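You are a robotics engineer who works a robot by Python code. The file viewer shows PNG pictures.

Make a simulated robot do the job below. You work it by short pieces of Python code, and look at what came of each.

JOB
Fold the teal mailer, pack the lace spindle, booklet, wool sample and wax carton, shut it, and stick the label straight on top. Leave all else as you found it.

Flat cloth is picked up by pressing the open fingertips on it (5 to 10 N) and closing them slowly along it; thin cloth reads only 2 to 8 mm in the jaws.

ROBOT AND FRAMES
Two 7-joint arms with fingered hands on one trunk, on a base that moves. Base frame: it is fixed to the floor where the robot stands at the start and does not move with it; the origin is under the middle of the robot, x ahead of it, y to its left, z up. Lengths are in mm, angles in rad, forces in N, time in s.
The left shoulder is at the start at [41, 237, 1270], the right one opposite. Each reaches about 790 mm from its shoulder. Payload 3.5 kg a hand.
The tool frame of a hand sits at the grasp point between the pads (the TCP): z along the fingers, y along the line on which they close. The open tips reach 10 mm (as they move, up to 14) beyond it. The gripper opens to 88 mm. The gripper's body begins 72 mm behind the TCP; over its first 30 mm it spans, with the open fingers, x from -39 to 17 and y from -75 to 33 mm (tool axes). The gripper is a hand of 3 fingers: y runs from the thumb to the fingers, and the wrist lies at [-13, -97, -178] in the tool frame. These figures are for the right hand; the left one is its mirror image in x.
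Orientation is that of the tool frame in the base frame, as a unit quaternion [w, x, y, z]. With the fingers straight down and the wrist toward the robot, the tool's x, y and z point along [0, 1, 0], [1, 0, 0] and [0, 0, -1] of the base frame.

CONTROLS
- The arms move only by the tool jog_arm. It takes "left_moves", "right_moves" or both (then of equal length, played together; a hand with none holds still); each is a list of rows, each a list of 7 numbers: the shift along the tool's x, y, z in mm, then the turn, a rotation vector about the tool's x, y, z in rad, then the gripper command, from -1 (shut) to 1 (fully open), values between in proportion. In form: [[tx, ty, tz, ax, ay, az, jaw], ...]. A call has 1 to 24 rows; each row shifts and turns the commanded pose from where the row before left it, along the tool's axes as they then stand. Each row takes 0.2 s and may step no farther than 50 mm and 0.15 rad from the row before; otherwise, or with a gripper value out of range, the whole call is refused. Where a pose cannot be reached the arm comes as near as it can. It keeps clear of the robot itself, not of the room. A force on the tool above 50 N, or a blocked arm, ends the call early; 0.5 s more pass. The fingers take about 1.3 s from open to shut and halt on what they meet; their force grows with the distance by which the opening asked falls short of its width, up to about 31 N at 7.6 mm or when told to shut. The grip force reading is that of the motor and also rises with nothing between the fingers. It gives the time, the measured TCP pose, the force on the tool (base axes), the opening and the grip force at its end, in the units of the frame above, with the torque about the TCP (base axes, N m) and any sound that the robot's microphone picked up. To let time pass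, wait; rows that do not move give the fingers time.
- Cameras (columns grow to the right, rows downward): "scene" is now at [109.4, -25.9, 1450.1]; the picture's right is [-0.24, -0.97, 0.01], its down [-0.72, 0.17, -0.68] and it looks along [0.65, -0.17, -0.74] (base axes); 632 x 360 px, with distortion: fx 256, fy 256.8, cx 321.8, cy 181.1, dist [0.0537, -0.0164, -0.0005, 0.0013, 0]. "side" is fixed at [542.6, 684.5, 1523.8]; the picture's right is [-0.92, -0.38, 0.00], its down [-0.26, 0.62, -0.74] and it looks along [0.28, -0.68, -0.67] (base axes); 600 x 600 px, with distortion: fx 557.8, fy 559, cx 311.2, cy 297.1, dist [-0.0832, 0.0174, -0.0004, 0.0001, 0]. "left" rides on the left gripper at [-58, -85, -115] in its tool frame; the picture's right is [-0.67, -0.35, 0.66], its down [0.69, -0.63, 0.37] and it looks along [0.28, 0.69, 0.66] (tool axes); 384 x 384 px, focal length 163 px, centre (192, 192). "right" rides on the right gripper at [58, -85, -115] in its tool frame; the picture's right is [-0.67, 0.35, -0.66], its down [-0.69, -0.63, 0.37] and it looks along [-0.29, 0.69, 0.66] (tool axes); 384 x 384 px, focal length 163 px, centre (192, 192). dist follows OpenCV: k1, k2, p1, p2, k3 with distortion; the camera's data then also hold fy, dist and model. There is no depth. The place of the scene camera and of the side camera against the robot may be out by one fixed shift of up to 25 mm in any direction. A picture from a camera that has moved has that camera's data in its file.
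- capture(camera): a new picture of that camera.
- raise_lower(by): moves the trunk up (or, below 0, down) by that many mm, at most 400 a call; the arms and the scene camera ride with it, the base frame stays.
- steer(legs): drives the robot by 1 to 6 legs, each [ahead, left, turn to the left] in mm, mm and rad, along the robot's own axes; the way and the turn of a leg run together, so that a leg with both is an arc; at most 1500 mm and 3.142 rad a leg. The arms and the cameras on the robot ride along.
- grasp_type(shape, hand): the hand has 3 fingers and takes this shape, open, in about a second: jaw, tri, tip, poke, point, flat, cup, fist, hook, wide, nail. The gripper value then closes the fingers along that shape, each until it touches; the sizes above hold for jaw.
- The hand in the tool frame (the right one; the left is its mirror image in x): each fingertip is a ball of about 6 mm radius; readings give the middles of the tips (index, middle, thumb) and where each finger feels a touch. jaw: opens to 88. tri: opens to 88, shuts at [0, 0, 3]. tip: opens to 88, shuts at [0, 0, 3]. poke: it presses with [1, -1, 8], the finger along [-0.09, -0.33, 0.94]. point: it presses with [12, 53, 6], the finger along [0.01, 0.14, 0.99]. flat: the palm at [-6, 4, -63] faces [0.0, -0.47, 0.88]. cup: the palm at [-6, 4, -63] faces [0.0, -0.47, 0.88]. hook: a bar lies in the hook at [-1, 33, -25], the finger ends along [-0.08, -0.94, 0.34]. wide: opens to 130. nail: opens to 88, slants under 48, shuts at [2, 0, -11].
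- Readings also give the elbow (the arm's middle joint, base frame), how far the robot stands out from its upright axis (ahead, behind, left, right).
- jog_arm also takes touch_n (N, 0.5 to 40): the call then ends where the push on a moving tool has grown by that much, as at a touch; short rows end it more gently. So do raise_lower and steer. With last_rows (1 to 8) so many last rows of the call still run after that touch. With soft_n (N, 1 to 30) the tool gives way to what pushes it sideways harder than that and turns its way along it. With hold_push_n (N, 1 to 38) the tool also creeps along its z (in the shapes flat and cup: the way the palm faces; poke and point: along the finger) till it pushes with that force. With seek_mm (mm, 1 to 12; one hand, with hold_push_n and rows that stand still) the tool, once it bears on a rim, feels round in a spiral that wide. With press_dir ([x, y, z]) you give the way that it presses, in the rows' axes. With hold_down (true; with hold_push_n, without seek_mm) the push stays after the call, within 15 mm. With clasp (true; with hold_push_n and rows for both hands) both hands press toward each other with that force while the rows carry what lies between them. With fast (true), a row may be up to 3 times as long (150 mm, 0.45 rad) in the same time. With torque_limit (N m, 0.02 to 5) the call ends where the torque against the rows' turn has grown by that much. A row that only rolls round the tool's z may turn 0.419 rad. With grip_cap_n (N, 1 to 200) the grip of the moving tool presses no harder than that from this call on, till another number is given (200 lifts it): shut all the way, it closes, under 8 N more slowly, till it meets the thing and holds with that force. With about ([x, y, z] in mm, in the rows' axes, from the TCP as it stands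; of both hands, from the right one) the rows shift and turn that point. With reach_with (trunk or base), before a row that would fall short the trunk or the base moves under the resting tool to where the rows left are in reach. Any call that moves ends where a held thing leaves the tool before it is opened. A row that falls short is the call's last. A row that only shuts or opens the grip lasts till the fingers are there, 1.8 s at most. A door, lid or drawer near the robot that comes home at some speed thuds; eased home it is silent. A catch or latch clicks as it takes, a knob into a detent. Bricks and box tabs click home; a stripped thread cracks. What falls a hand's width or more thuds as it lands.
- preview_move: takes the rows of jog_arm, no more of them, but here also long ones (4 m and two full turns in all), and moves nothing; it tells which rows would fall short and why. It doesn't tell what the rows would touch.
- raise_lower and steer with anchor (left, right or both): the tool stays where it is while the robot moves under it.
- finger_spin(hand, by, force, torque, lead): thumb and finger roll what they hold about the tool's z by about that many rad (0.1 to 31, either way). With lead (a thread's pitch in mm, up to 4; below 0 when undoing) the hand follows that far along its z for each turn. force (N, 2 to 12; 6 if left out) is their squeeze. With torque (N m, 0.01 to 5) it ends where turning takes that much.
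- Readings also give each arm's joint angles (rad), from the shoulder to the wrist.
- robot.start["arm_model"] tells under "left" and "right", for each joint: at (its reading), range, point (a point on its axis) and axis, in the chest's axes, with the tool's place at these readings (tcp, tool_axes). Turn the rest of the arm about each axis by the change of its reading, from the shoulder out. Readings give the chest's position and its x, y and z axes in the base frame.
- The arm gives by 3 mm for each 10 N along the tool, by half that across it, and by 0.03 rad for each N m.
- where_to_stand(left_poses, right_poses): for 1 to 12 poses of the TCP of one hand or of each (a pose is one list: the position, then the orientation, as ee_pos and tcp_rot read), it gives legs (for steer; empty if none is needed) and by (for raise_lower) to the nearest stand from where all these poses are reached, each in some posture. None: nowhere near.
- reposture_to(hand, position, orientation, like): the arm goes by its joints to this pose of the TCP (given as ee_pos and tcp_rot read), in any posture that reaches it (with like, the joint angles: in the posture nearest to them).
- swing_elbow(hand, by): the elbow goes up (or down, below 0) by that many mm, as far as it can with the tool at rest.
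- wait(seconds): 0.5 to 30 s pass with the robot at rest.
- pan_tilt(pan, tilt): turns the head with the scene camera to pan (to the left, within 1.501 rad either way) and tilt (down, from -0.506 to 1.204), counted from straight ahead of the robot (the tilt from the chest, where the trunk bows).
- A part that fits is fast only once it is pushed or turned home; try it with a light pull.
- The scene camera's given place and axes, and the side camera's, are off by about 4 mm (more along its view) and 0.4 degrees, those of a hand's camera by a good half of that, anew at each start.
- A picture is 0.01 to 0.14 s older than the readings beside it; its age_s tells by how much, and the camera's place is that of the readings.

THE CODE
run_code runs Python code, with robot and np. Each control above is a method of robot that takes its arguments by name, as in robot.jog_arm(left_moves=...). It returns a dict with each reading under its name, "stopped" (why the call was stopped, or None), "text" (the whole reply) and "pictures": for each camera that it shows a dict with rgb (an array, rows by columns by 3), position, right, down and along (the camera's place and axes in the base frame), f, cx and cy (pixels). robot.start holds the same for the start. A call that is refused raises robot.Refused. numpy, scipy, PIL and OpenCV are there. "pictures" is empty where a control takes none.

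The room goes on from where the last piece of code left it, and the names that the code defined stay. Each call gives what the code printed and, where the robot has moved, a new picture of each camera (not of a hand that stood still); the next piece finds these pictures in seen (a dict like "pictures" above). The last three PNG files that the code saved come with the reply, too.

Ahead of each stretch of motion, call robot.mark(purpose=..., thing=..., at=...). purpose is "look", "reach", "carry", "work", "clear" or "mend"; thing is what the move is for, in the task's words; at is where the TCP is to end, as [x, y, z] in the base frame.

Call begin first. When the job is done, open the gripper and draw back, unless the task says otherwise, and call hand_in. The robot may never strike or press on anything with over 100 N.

Request:
begin()

```text
The code runs in /workdir/runs/start0.
t: 0.0
left_ee_pos: [561.7, 5.1, 1123.0]
left_tcp_rot: [-0.001, 0.707, 0.707, 0.0]
left_contact_force: [0.1, -0.1, 0.4]
left_torque: [-0.02, -0.01, -0.02]
left_grip_width: 87.8
left_finger_force: 0.0
left_shape: jaw
left_fingertips: [[-4.9, 48.7, 1.5], [9.3, 50.2, 2.2], [-0.5, -50.3, 1.3]]
left_joint angles: [1.19, 0.241, -0.586, 1.468, 1.187, -2.192, 1.641]
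left_elbow: [325.6, 229.9, 1163.1]
right_ee_pos: [339.4, -310.8, 1021.5]
right_tcp_rot: [0.0, 0.707, 0.707, -0.001]
right_contact_force: [-0.9, -0.8, 0.4]
right_torque: [0.05, -0.02, -0.01]
right_grip_width: 87.6
right_finger_force: 0.1
right_shape: jaw
right_fingertips: [[5.6, 48.8, 1.2], [-8.6, 50.3, 2.8], [-0.4, -50.6, 0.7]]
right_joint angles: [-0.007, 0.728, 0.129, 2.503, 1.349, -2.091, 1.211]
right_elbow: [37.8, -443.8, 1036.0]
trunk travel left (down, up): [-335.0, 120.0]
robot x, y, heading: [-1.7, -1.9, 0.003]
stands out: [625.0, 230.0, 307.0, 521.0]
chest position: [-15.7, -2.6, 1258.5]
chest axes: [[0.9991, 0.0, -0.0417], [0.0, 1.0, 0.0012], [0.0417, -0.0012, 0.9991]]
head pan, tilt: [-0.244, 0.787]
at 0 s; pictures: scene, right, left, side
```

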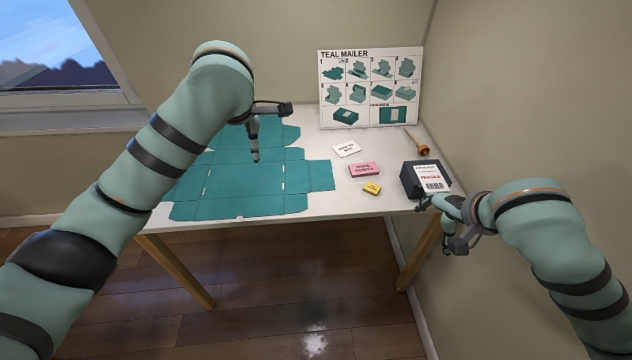

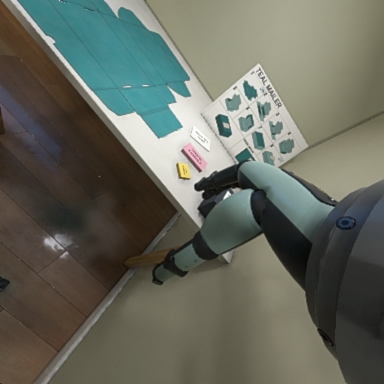

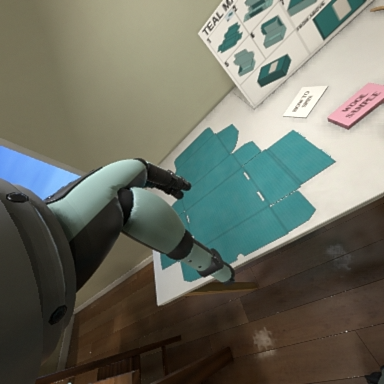

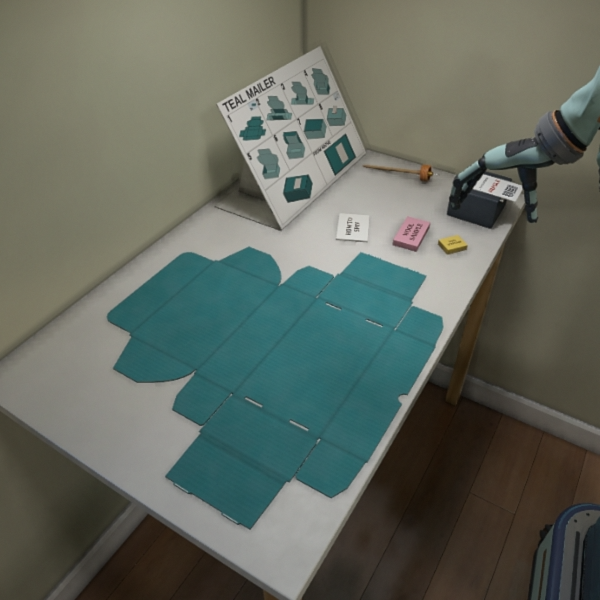

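```python
import cv2, os
from PIL import Image
print(robot.start.keys())
P=robot.start['pictures']
for k,v in P.items():
    print(k,{a:(b if a!='rgb' else b.shape) for a,b in v.items()})
def up(img,box,s,name):
    x0,y0,x1,y1=box
    im=cv2.resize(img[y0:y1,x0:x1],None,fx=s,fy=s,interpolation=cv2.INTER_CUBIC)
    Image.fromarray(im).save(name)
up(P['scene']['rgb'],(305,35,435,140),8,'a.png')
up(P['side']['rgb'],(205,35,375,235),5,'b.png')
up(P['side']['rgb'],(90,230,460,540),3,'c.png')
print(robot.start['arm_model'])
print([m for m in dir(robot) if not m.startswith('_')])
```

```text
dict_keys(['stopped', 'text', 't', 'left_ee_pos', 'left_tcp_rot', 'left_contact_force', 'left_torque', 'left_grip_width', 'left_finger_force', 'left_shape', 'left_fingertips', 'left_joint angles', 'left_elbow', 'right_ee_pos', 'right_tcp_rot', 'right_contact_force', 'right_torque', 'right_grip_width', 'right_finger_force', 'right_shape', 'right_fingertips', 'right_joint angles', 'right_elbow', 'trunk travel left (down, up)', 'robot x, y, heading', 'stands out', 'chest position', 'chest axes', 'head pan, tilt', 'pictures', 'arm_model'])
scene {'position': array([ 109.4,  -25.9, 1450.1]), 'right': array([-0.2423, -0.9702,  0.009 ]), 'down': array([-0.7159,  0.1726, -0.6766]), 'along': array([ 0.6548, -0.1704, -0.7363]), 'f': 256.0, 'cx': 321.8, 'cy': 181.1, 'fy': 256.8, 'dist': array([ 0.0537, -0.0164, -0.0005,  0.0013,  0.    ]), 'model': 'radial', 'age_s': 0.046, 'rgb': (360, 632, 3)}
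right {'position': array([ 254.3, -250.8, 1136.5]), 'right': array([ 0.3509, -0.6706,  0.6537]), 'down': array([-0.6293, -0.6858, -0.3657]), 'along': array([ 0.6935, -0.2829, -0.6626]), 'f': 162.8, 'cx': 192.0, 'cy': 192.0, 'age_s': 0.048, 'rgb': (384, 384, 3)}
left {'position': array([ 476.3,  -51.9, 1237.5]), 'right': array([-0.3484, -0.6695, -0.656 ]), 'down': array([-0.6291,  0.6858, -0.3659]), 'along': array([ 0.6949,  0.2852, -0.6601]), 'f': 162.8, 'cx': 192.0, 'cy': 192.0, 'age_s': 0.037, 'rgb': (384, 384, 3)}
side {'position': array([ 542.6,  684.5, 1523.8]), 'right': array([-0.9236, -0.3833,  0.    ]), 'down': array([-0.2573,  0.6201, -0.7412]), 'along': array([ 0.2841, -0.6846, -0.6713]), 'f': 557.8, 'cx': 311.2, 'cy': 297.1, 'fy': 559.0, 'dist': array([-0.0832,  0.0174, -0.0004,  0.0001,  0.    ]), 'model': 'radial', 'age_s': 0.104, 'rgb': (600, 600, 3)}
{'left': {'at': [1.19031, 0.24033, -0.58661, 1.46747, 1.187, -2.19144, 1.64078], 'range': [[-1.15192, 2.96706], [-0.40143, 2.56563], [-2.56563, 2.56563], [0.03491, 2.51327], [-2.86234, 2.86234], [-2.86234, 2.86234], [-3.00197, 3.00197]], 'point': [[37.4, 174.5, 0.9], [55.9, 238.2, 12.8], [139.7, 242.9, -20.6], [343.3, 231.9, -81.6], [403.1, 167.1, -43.9], [475.3, 21.3, 62.6], [510.2, 21.3, 20.1]], 'axis': [[0.0005, -0.9557, -0.2944], [0.3695, -0.2734, 0.8881], [-0.9276, -0.0521, 0.3699], [-0.2502, -0.6486, -0.7188], [-0.3715, 0.7499, -0.5474], [-0.9848, 0.0604, -0.1627], [-0.6354, 0.0011, 0.7722]], 'slides': [False, False, False, False, False, False, False], 'tcp': [579.7, 8.4, -111.0], 'tool_axes': [[0.0001, 1.0, -0.0014], [0.9991, 0.0, 0.0427], [0.0427, -0.0014, -0.9991]]}, 'right': {'at': [-0.00663, 0.72745, 0.12968, 2.50263, 1.34966, -2.09108, 1.21091], 'range': [[-1.15192, 2.96706], [-0.40143, 2.56563], [-2.56563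, 2.56563], [0.03491, 2.51327], [-2.86234, 2.86234], [-2.86234, 2.86234], [-3.00197, 3.00197]], 'point': [[37.4, -171.5, 1.3], [37.3, -238.9, 1.4], [36.9, -299.1, -66.0], [64.6, -442.3, -220.9], [141.9, -412.5, -172.6], [257.6, -320.0, -46.7], [292.5, -320.1, -89.2]], 'axis': [[-0.0006, -0.955, 0.2966], [-1.0, 0.002, 0.0044], [-0.0046, -0.6658, -0.7461], [-0.1279, -0.7396, 0.6608], [0.5951, 0.4757, 0.6477], [0.9436, -0.3048, 0.129], [0.6353, -0.001, -0.7723]], 'slides': [False, False, False, False, False, False, False], 'tcp': [362.0, -307.6, -220.3], 'tool_axes': [[0.0, 1.0, -0.0013], [0.9991, 0.0, 0.0426], [0.0426, -0.0013, -0.9991]]}}
['Refused', 'start']
at 0 s; pictures: a.png, b.png, c.png
```

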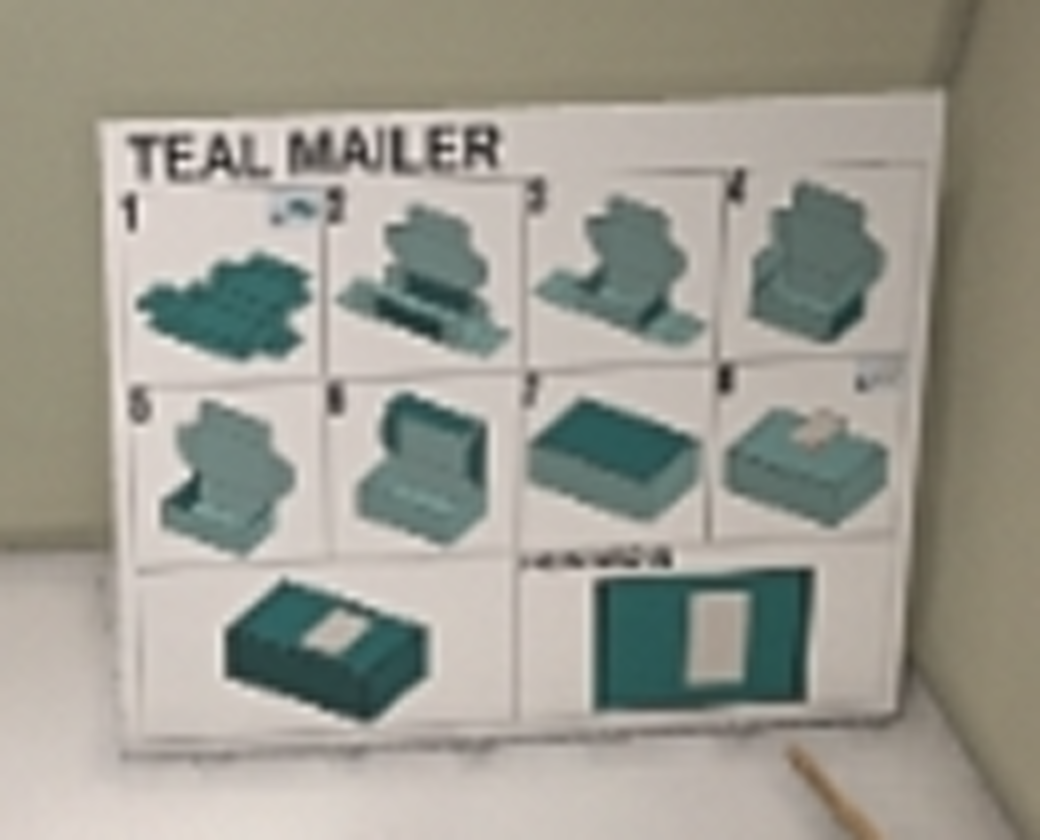

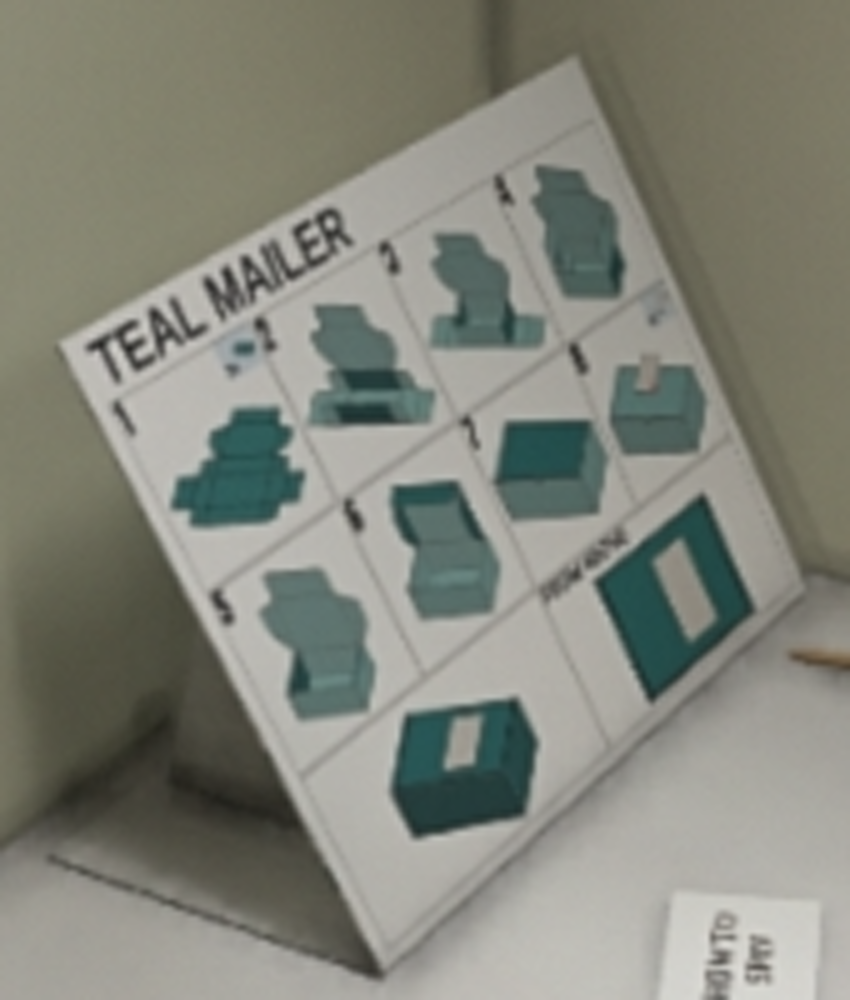

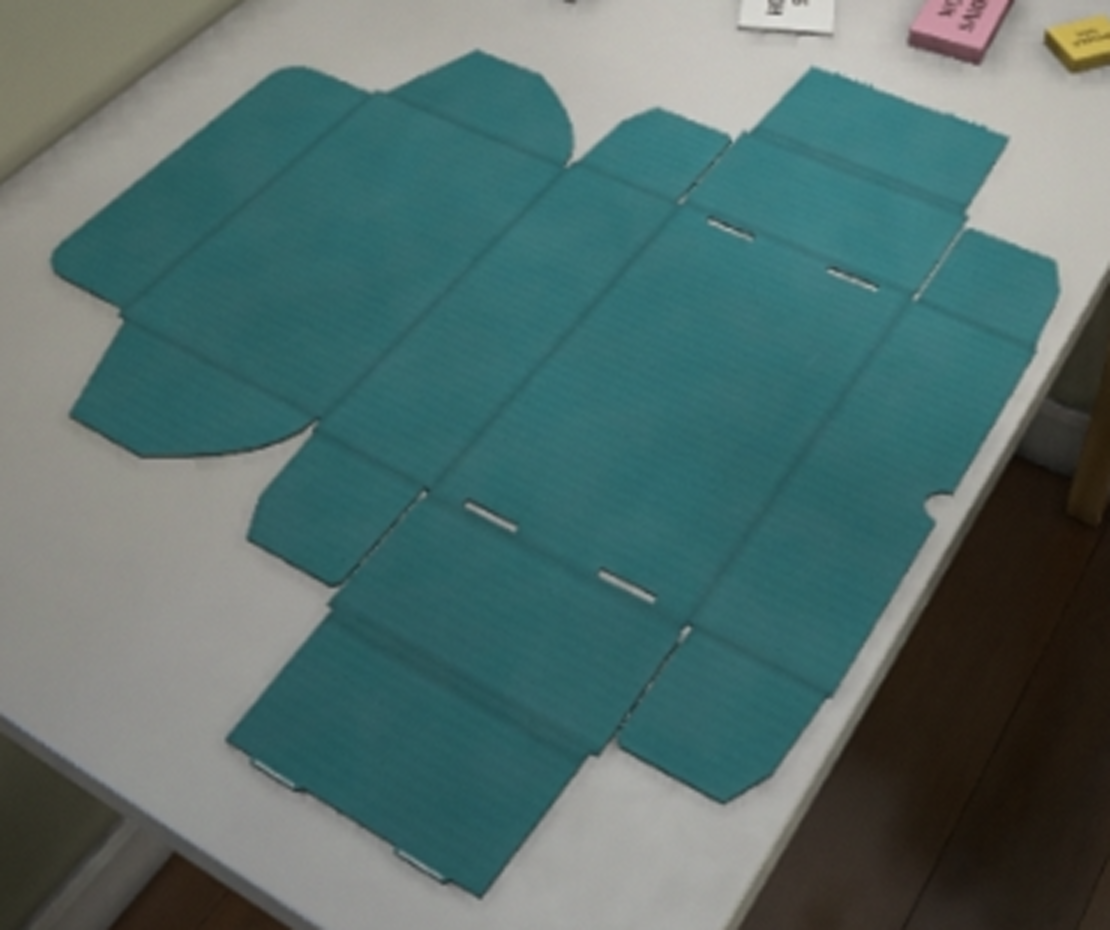

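```python
from scipy.spatial.transform import Rotation as Rot
from scipy.optimize import least_squares
np.set_printoptions(precision=1,suppress=True,linewidth=150)
def camK(c):
    return np.array([[c['f'],0,c['cx']],[0,c.get('fy',c['f']),c['cy']],[0,0,1.]]), np.array(c.get('dist',np.zeros(5)),float)
def camR(c):
    return np.array([c['right'],c['down'],c['along']],float)
def proj(c,X):
    X=np.atleast_2d(np.array(X,float))
    Y=(X-c['position'])@camR(c).T
    K,d=camK(c)
    z=np.maximum(Y[:,2],1e-3)
    x=Y[:,0]/z;y=Y[:,1]/z;r2=np.minimum(x*x+y*y,4)
    k=1+d[0]*r2+d[1]*r2*r2
    xd=x*k+2*d[2]*x*y+d[3]*(r2+2*x*x); yd=y*k+d[2]*(r2+2*y*y)+2*d[3]*x*y
    return np.stack([K[0,0]*xd+K[0,2],K[1,1]*yd+K[1,2]],1)
def ray(c,uv):
    K,d=camK(c)
    p=cv2.undistortPoints(np.array(uv,float).reshape(-1,1,2),K,d).reshape(-1,2)
    v=np.c_[p,np.ones(len(p))]@camR(c)
    return v/np.linalg.norm(v,axis=1)[:,None]
def onz(c,uv,z):
    v=ray(c,uv);t=(z-c['position'][2])/v[:,2]
    return c['position']+v*t[:,None]
def tri(obs):
    A=np.zeros((3,3));b=np.zeros(3)
    for c,uv in obs:
        v=ray(c,uv)[0];M=np.eye(3)-np.outer(v,v);A+=M;b+=M@c['position']
    X=np.linalg.solve(A,b)
    return X,[np.linalg.norm(np.cross(X-c['position'],ray(c,uv)[0])) for c,uv in obs]
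def ortho(c,z,xr,yr,s=1.0,grid=50):
    xs=np.arange(xr[1],xr[0],-1/s);ys=np.arange(yr[1],yr[0],-1/s)
    X,Y=np.meshgrid(xs,ys,indexing='ij')
    uv=proj(c,np.c_[X.ravel(),Y.ravel(),np.full(X.size,z)]).reshape(X.shape+(2,)).astype(np.float32)
    im=cv2.remap(c['rgb'],uv[...,0],uv[...,1],cv2.INTER_CUBIC)
    if grid:
        for x in range(int(np.ceil(xr[0]/grid))*grid,int(xr[1]),grid):
            r=int((xr[1]-x)*s);cv2.line(im,(0,r),(10,r),(255,255,0),1);cv2.putText(im,str(x),(12,r+4),0,0.4,(255,255,0),1)
            for y in range(int(np.ceil(yr[0]/grid))*grid,int(yr[1]),grid):
                q=int((yr[1]-y)*s);cv2.circle(im,(q,r),1,(255,0,0),-1)
        for y in range(int(np.ceil(yr[0]/grid))*grid,int(yr[1]),grid):
            q=int((yr[1]-y)*s);cv2.line(im,(q,0),(q,10),(255,255,0),1);cv2.putText(im,str(y),(q-12,22),0,0.4,(255,255,0),1)
    return im
def save(im,n): Image.fromarray(im).save(n)
up(P['scene']['rgb'],(140,90,470,240),4,'a.png')
up(P['left']['rgb'],(140,60,384,310),5,'b.png')
up(P['right']['rgb'],(0,0,260,230),5,'c.png')
```

```text
at 0 s; pictures: a.png, b.png, c.png
```

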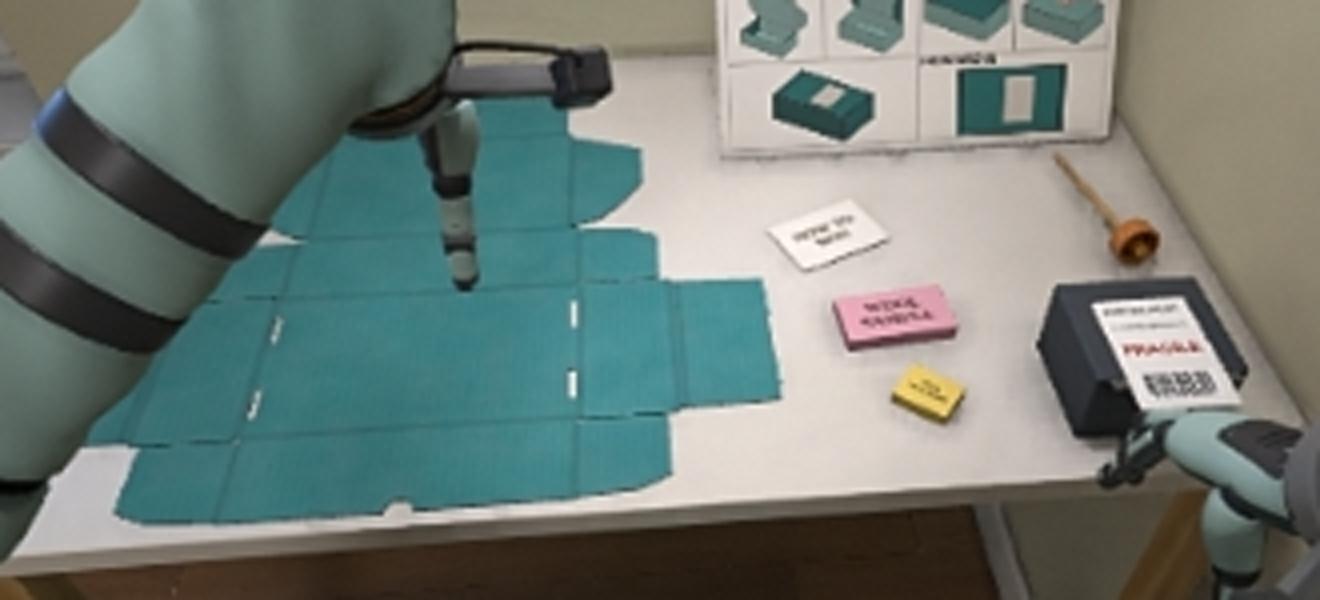

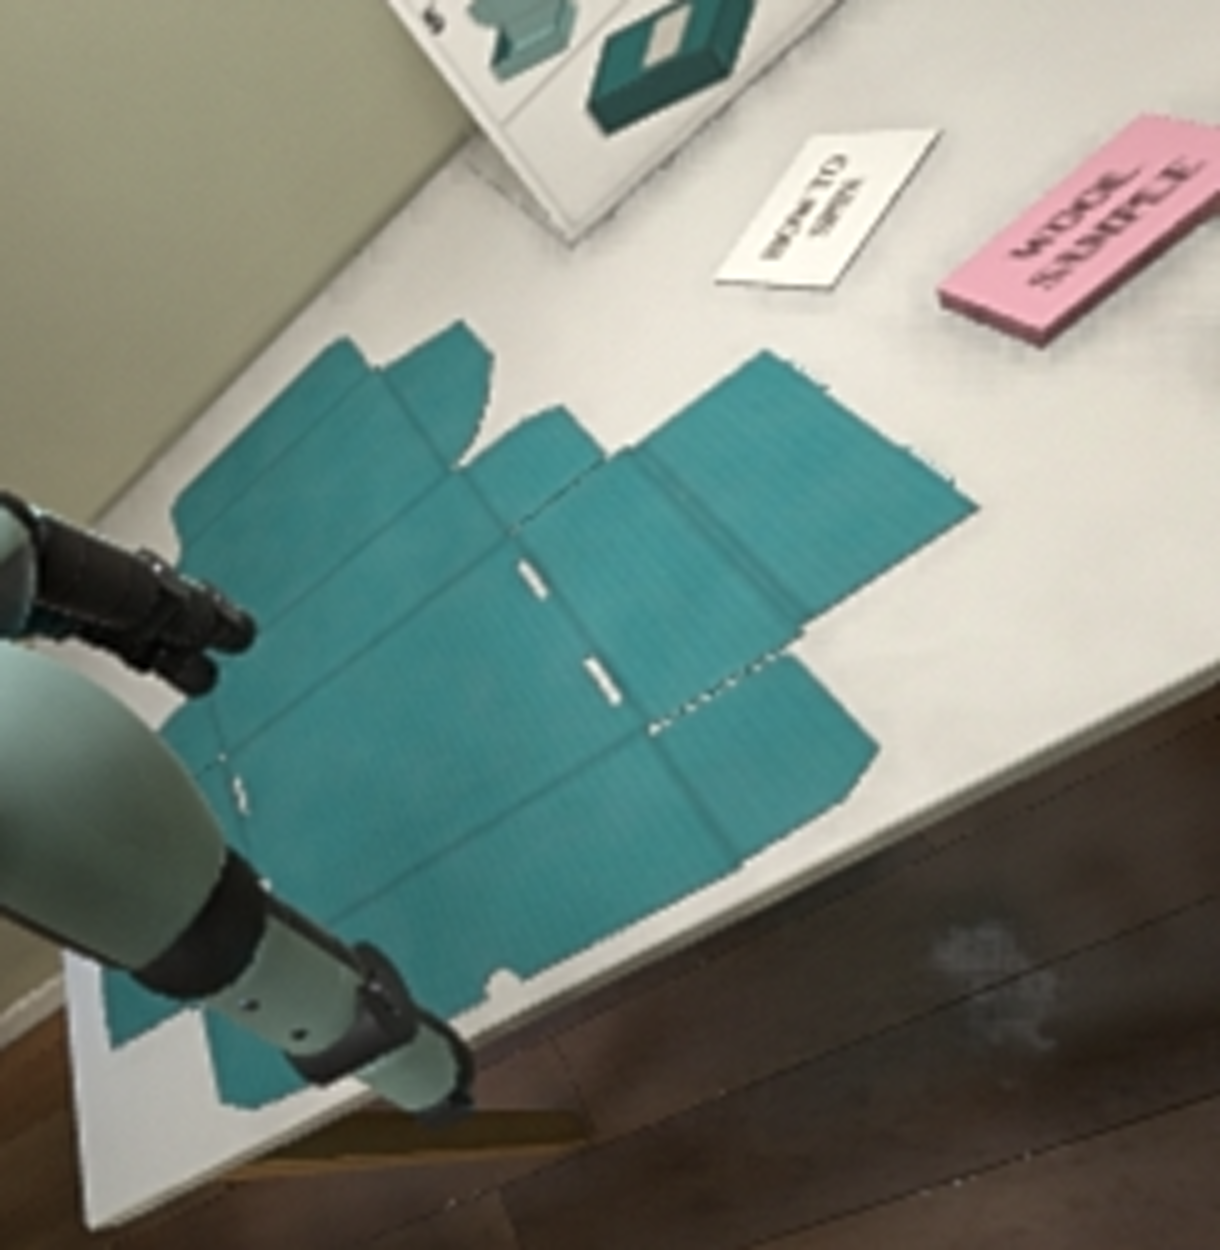

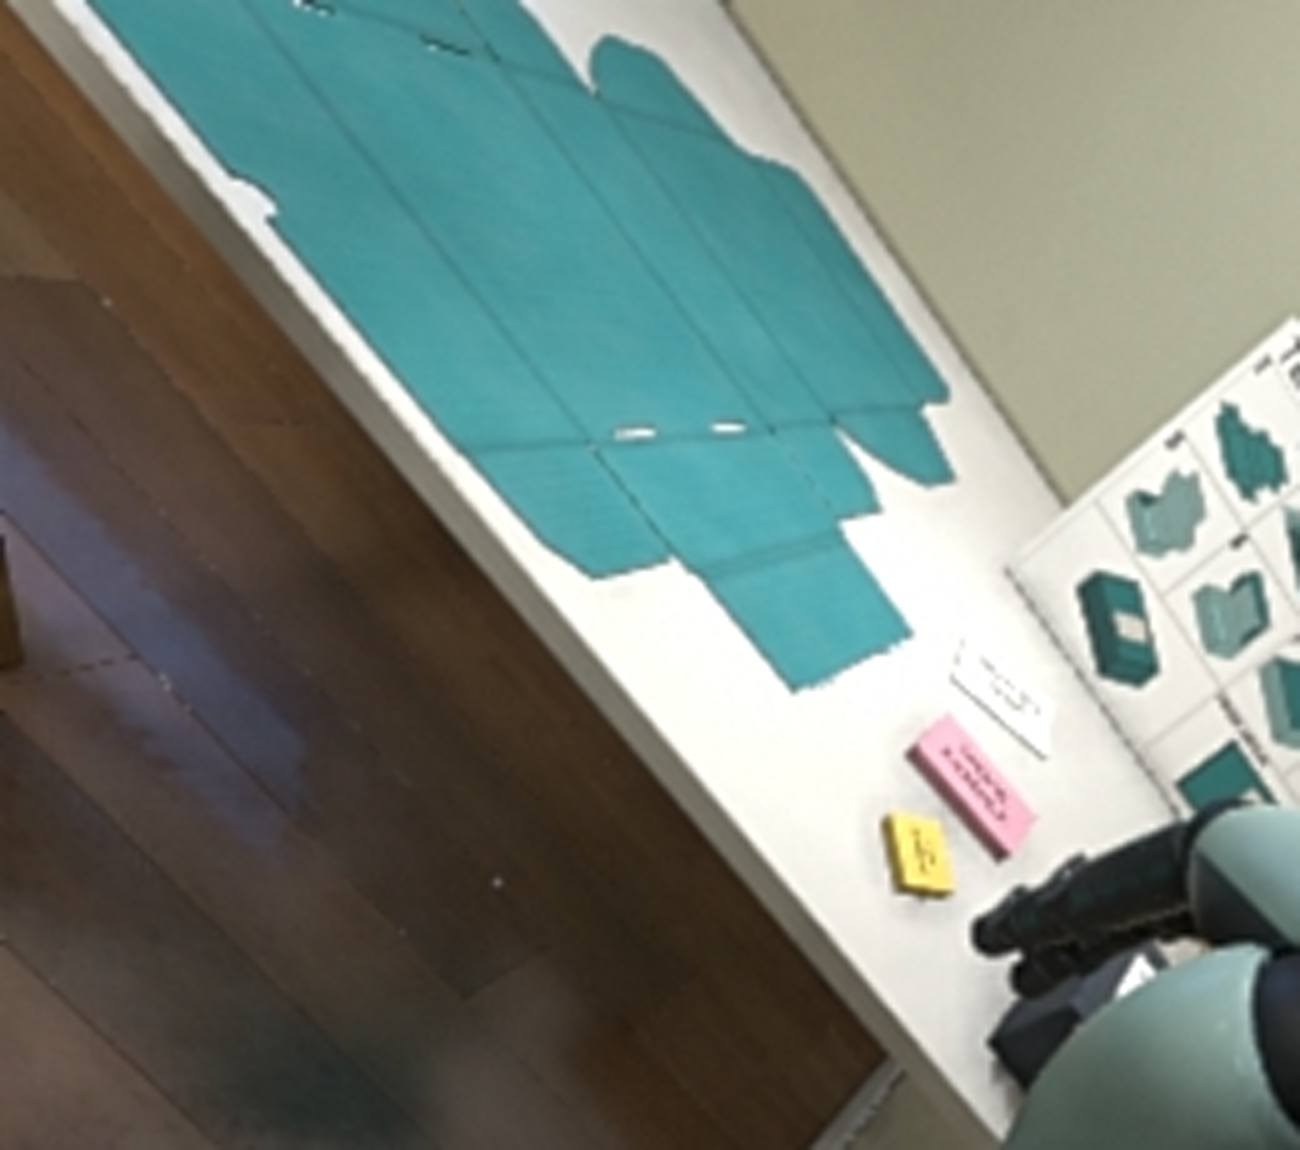

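```python
def px(u,v,x0,y0,s): return (x0+(u+.5)/s-.5,y0+(v+.5)/s-.5)
S=lambda u,v:px(u,v,140,90,4); L=lambda u,v:px(u,v,140,60,5); R_=lambda u,v:px(u,v,0,0,5); D=lambda u,v:px(u,v,90,230,3)
pts={
'slotRF':dict(scene=S(573,384),left=L(603,680),right=R_(635,433),side=D(853,279)),
'slotRB':dict(scene=S(574,314),left=L(533,580),right=R_(729,428),side=D(731,228)),
'slotLB':dict(scene=S(276,329),left=L(240,795),right=R_(446,46),side=D(491,515)),
'slotLF':dict(scene=S(254,405),side=D(627,586)),
'innRF':dict(scene=S(781,399),left=L(979,509),right=R_(794,692),side=D(1008,137)),
'innRB':dict(scene=S(763,279),left=L(766,349),right=R_(913,634),side=D(812,67)),
'earRF':dict(scene=S(672,475),left=L(879,747),right=R_(596,579),side=D(1057,260)),
'dustR':dict(scene=S(640,149),left=L(462,320),right=R_(955,481),side=D(478,50)),
'notch':dict(scene=S(398,502),left=L(498,968),right=R_(258,187),side=D(925,503)),
}
for n,o in pts.items():
    X,e=tri([(P[k],uv) for k,uv in o.items()])
    print(n,X,np.array(e))
    if 'left' in o:
        print('   hands',tri([(P[k],o[k]) for k in('left','right')]),' fixed',tri([(P[k],o[k]) for k in('scene','side')]))
```

```text
slotRF [718.5 -41.6 795.4] [12.   7.6  7.6  3.2]
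   hands (array([722. , -41.8, 802.9]), [np.float64(1.2029519215694577), np.float64(1.2029519215695381)])  fixed (array([716.3, -45.2, 784.5]), [np.float64(3.3104405419509506), np.float64(3.310440541950701)])
slotRB [803.6 -54.8 795.9] [12.4  7.8  6.6  2.4]
   hands (array([807.8, -54.5, 801.8]), [np.float64(1.2337585219046685), np.float64(1.2337585219048355)])  fixed (array([802.9, -58.7, 784.5]), [np.float64(4.015295893039392), np.float64(4.015295893039333)])
slotLB [843.2 206.6 796.9] [11.4  8.   6.4  3.5]
   hands (array([847.5, 206.6, 802.6]), [np.float64(1.8468273657592849), np.float64(1.8468273657592775)])  fixed (array([843.2, 204.6, 785. ]), [np.float64(2.5930753491222696), np.float64(2.5930753491222984)])
slotLF [755.9 218.3 784.1] [3.2 3.2]
innRF [ 661.  -212.1  795.3] [12.6  6.8  8.   2. ]
   hands (array([ 662.7, -211. ,  804.8]), [np.float64(1.3640076101379985), np.float64(1.3640076101382015)])  fixed (array([ 659. , -217.1,  784.1]), [np.float64(4.485279233991365), np.float64(4.485279233991272)])
innRB [ 808.9 -234.3  796.8] [13.6  8.8  7.5  3.2]
   hands (array([ 810.2, -232.5,  805.9]), [np.float64(2.7970840169488618), np.float64(2.7970840169488134)])  fixed (array([ 810.3, -242.3,  782.3]), [np.float64(3.9216713048953724), np.float64(3.9216713048952725)])
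earRF [ 604.7 -105.9  794.6] [12.3  6.7  8.4  2.3]
   hands (array([ 608.6, -106.1,  802.9]), [np.float64(0.6731365044418542), np.float64(0.6731365044419231)])  fixed (array([ 600.6, -108.9,  785.7]), [np.float64(4.184833055599663), np.float64(4.184833055599549)])
dustR [1036.7 -159.   798.1] [12.9  8.9  5.7  3.1]
   hands (array([1039.7, -158.1,  804.4]), [np.float64(2.8127611480367785), np.float64(2.812761148036861)])  fixed (array([1041.5, -165.7,  784. ]), [np.float64(4.006390074908623), np.float64(4.006390074908686)])
notch [628.9 107.7 793.9] [11.2  8.3  8.5  2.8]
   hands (array([629.8, 103.9, 805.1]), [np.float64(4.270446999428808), np.float64(4.270446999428784)])  fixed (array([626.1, 105. , 783.6]), [np.float64(2.915459717767653), np.float64(2.9154597177675052)])
at 0 s; pictures: none, as the robot has not moved
```

```python
import copy
def adj(c,d,r):
    c=dict(c);Rr=Rot.from_rotvec(r).as_matrix()
    c['position']=np.array(c['position'])+d
    for k in('right','down','along'): c[k]=Rr@np.array(c[k])
    return c
names=list(pts);cams=['scene','side','left','right']
def tipw(r,h,i):
    q=r[h+'_tcp_rot'];Rm=Rot.from_quat([q[1],q[2],q[3],q[0]]).as_matrix()
    return np.array(r[h+'_ee_pos'])+Rm@np.array(r[h+'_fingertips'][i])
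st=robot.start
for h in('left','right'):
    for i in range(3):
        X=tipw(st,h,i);print(h,i,X,proj(P['scene'],X),proj(P['side'],X),proj(P[h],X))
def res(p):
    out=[];C={}
    for i,k in enumerate(cams):
        d=p[i*6:i*6+3];r=p[i*6+3:i*6+6];C[k]=adj(P[k],d,r)
        out+=list(d/(15 if i<2 else 2.0))+list(r/(0.005 if i<2 else 0.003))
    z=p[24]
    for j,n in enumerate(names):
        X=np.r_[p[25+2*j:27+2*j],z]
        for k,uv in pts[n].items(): out+=list((proj(C[k],X)[0]-uv)/0.5)
    return np.array(out)
p0=np.r_[np.zeros(24),803,np.concatenate([onz(P['side'],pts[n]['side'],795)[0,:2] for n in names])]
s=least_squares(res,p0)
print(s.x[:24].reshape(4,6)*[1,1,1,1000,1000,1000],s.x[24],s.cost)
ADJ={k:(s.x[i*6:i*6+3].copy(),s.x[i*6+3:i*6+6].copy()) for i,k in enumerate(cams)}
C0={k:adj(P[k],*ADJ[k]) for k in cams}
ZT=s.x[24]
save(ortho(C0['side'],ZT,(520,1220),(-650,520),1.3),'a.png')
up(P['side']['rgb'],(330,110,600,280),5,'b.png')
```

```text
left 0 [ 610.4    0.2 1121.4] [[253.7 120.9]] [[456.9 192.1]] [[187.2 186.6]]
left 1 [ 611.9   14.4 1120.7] [[247.1 121.6]] [[453.7 197.4]] [[179.1 194.5]]
left 2 [ 511.4    4.6 1121.8] [[255.  149.9]] [[530.2 209.4]] [[228.  274.2]]
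right 0 [ 388.2 -305.2 1020.2] [[416.  201.5]] [[603.2 184.5]] [[198.6 188.1]]
right 1 [ 389.7 -319.4 1018.6] [[421.6 200.2]] [[602.1 181.3]] [[206.  196.2]]
right 2 [ 288.8 -311.2 1020.9] [[445.5 242. ]] [[661.6 194.8]] [[160.2 277.8]]
[[13.8  0.  11.9 -1.3 -0.5  3.3]
 [ 5.6 -6.7  8.1  2.2  1.7  0.2]
 [-0.8  0.7  0.4  0.7  2.1  0.6]
 [ 0.5 -0.5 -0.7 -1.2 -0.7 -2.2]] 802.5398910426269 13.236746184255487
at 0 s; pictures: a.png, b.png
```

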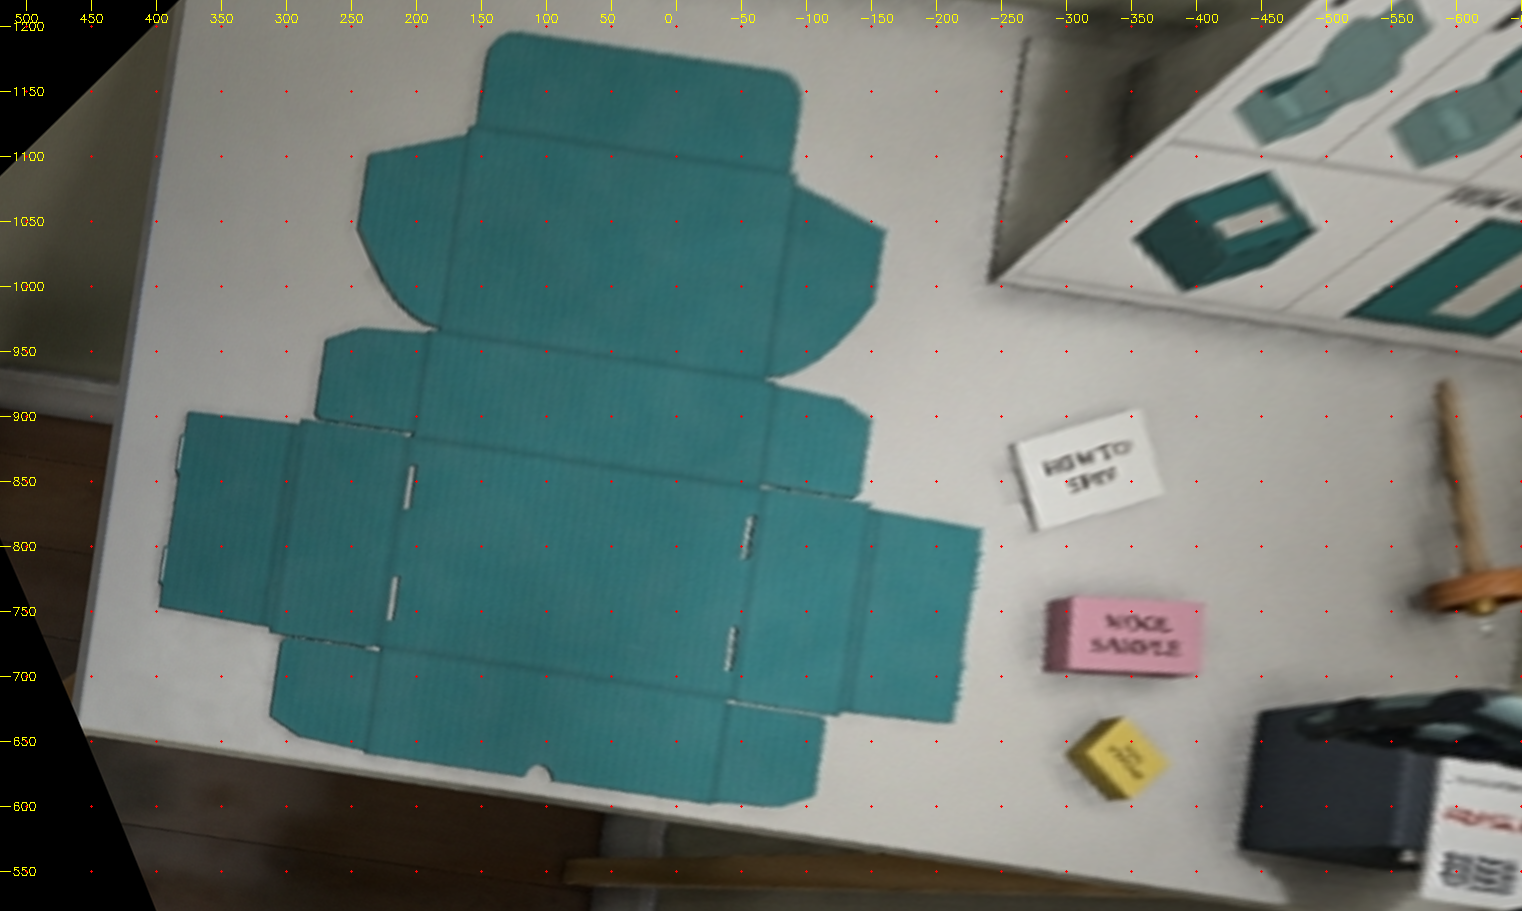

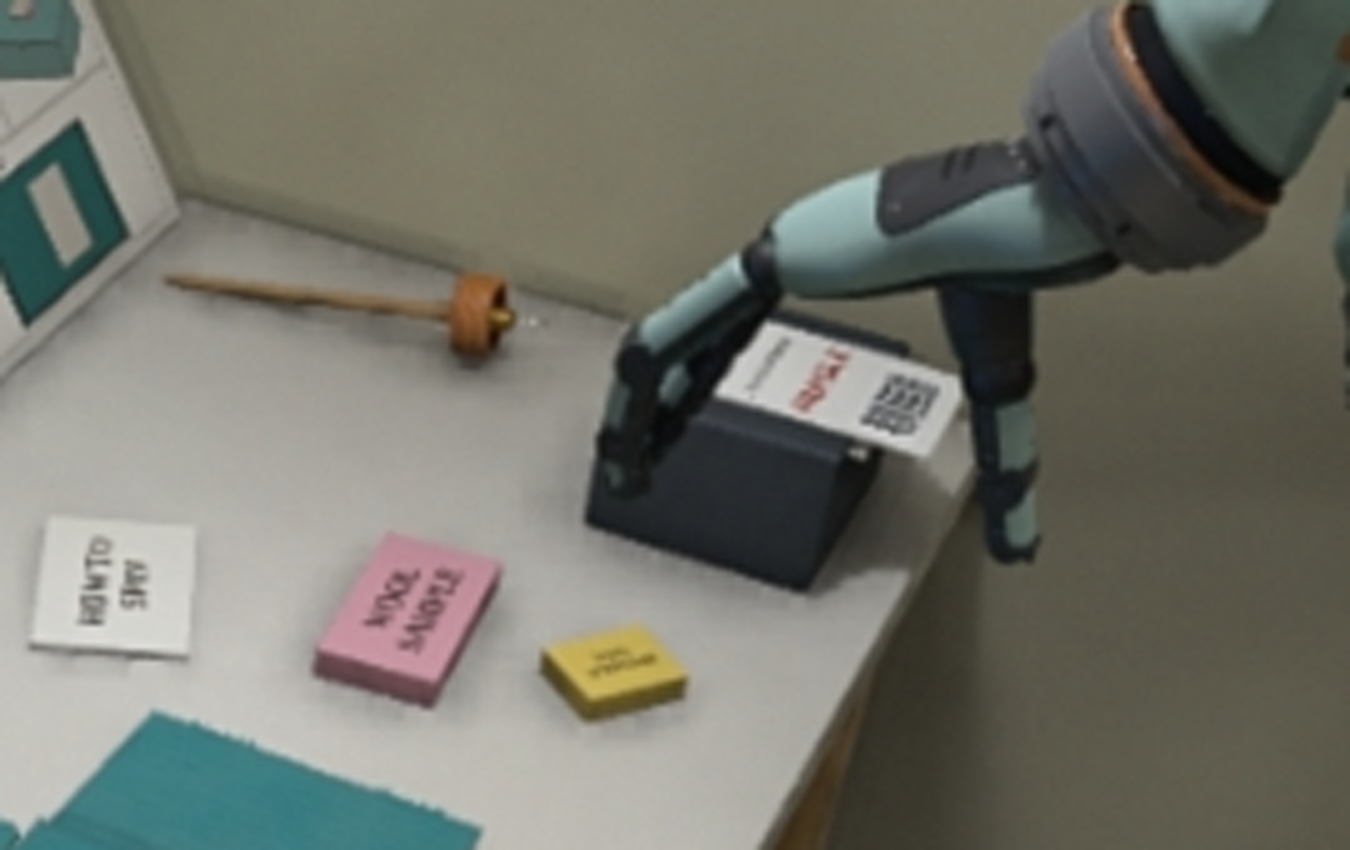

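```python
class Fr:
    def __init__(s,o,a):
        s.o=np.array(o,float);s.a=a;s.R=Rot.from_rotvec([0,0,a]).as_matrix()
    def w(s,p): return s.o+np.array(p,float)@s.R.T
    def l(s,p): return (np.array(p,float)-s.o)@s.R
    def d(s,v): return np.array(v,float)@s.R.T
def orthoF(c,F,h,xr,yr,s=1.0,grid=50):
    xs=np.arange(xr[1],xr[0],-1/s);ys=np.arange(yr[1],yr[0],-1/s)
    X,Y=np.meshgrid(xs,ys,indexing='ij')
    uv=proj(c,F.w(np.c_[X.ravel(),Y.ravel(),np.full(X.size,h)])).reshape(X.shape+(2,)).astype(np.float32)
    im=cv2.remap(c['rgb'],uv[...,0],uv[...,1],cv2.INTER_CUBIC)
    if grid:
        for x in range(int(np.ceil(xr[0]/grid))*grid,int(xr[1]),grid):
            r=int((xr[1]-x)*s);cv2.putText(im,str(x),(2,r+4),0,0.4,(255,255,0),1)
            for y in range(int(np.ceil(yr[0]/grid))*grid,int(yr[1]),grid):
                q=int((yr[1]-y)*s);cv2.circle(im,(q,r),1,(255,0,0),-1)
        for y in range(int(np.ceil(yr[0]/grid))*grid,int(yr[1]),grid):
            q=int((yr[1]-y)*s);cv2.putText(im,str(y),(q-12,12),0,0.4,(255,255,0),1)
    return im
B=Fr([784,80.5,ZT],np.radians(-8.4))
save(orthoF(C0['side'],B,0,(-210,440),(-340,380),2),'a.png')
save(orthoF(C0['left'],B,0,(-210,440),(-340,380),2),'b.png')
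save(orthoF(C0['scene'],B,0,(-210,440),(-800,0),1.8),'c.png')
```

```text
at 0 s; pictures: a.png, b.png, c.png
```

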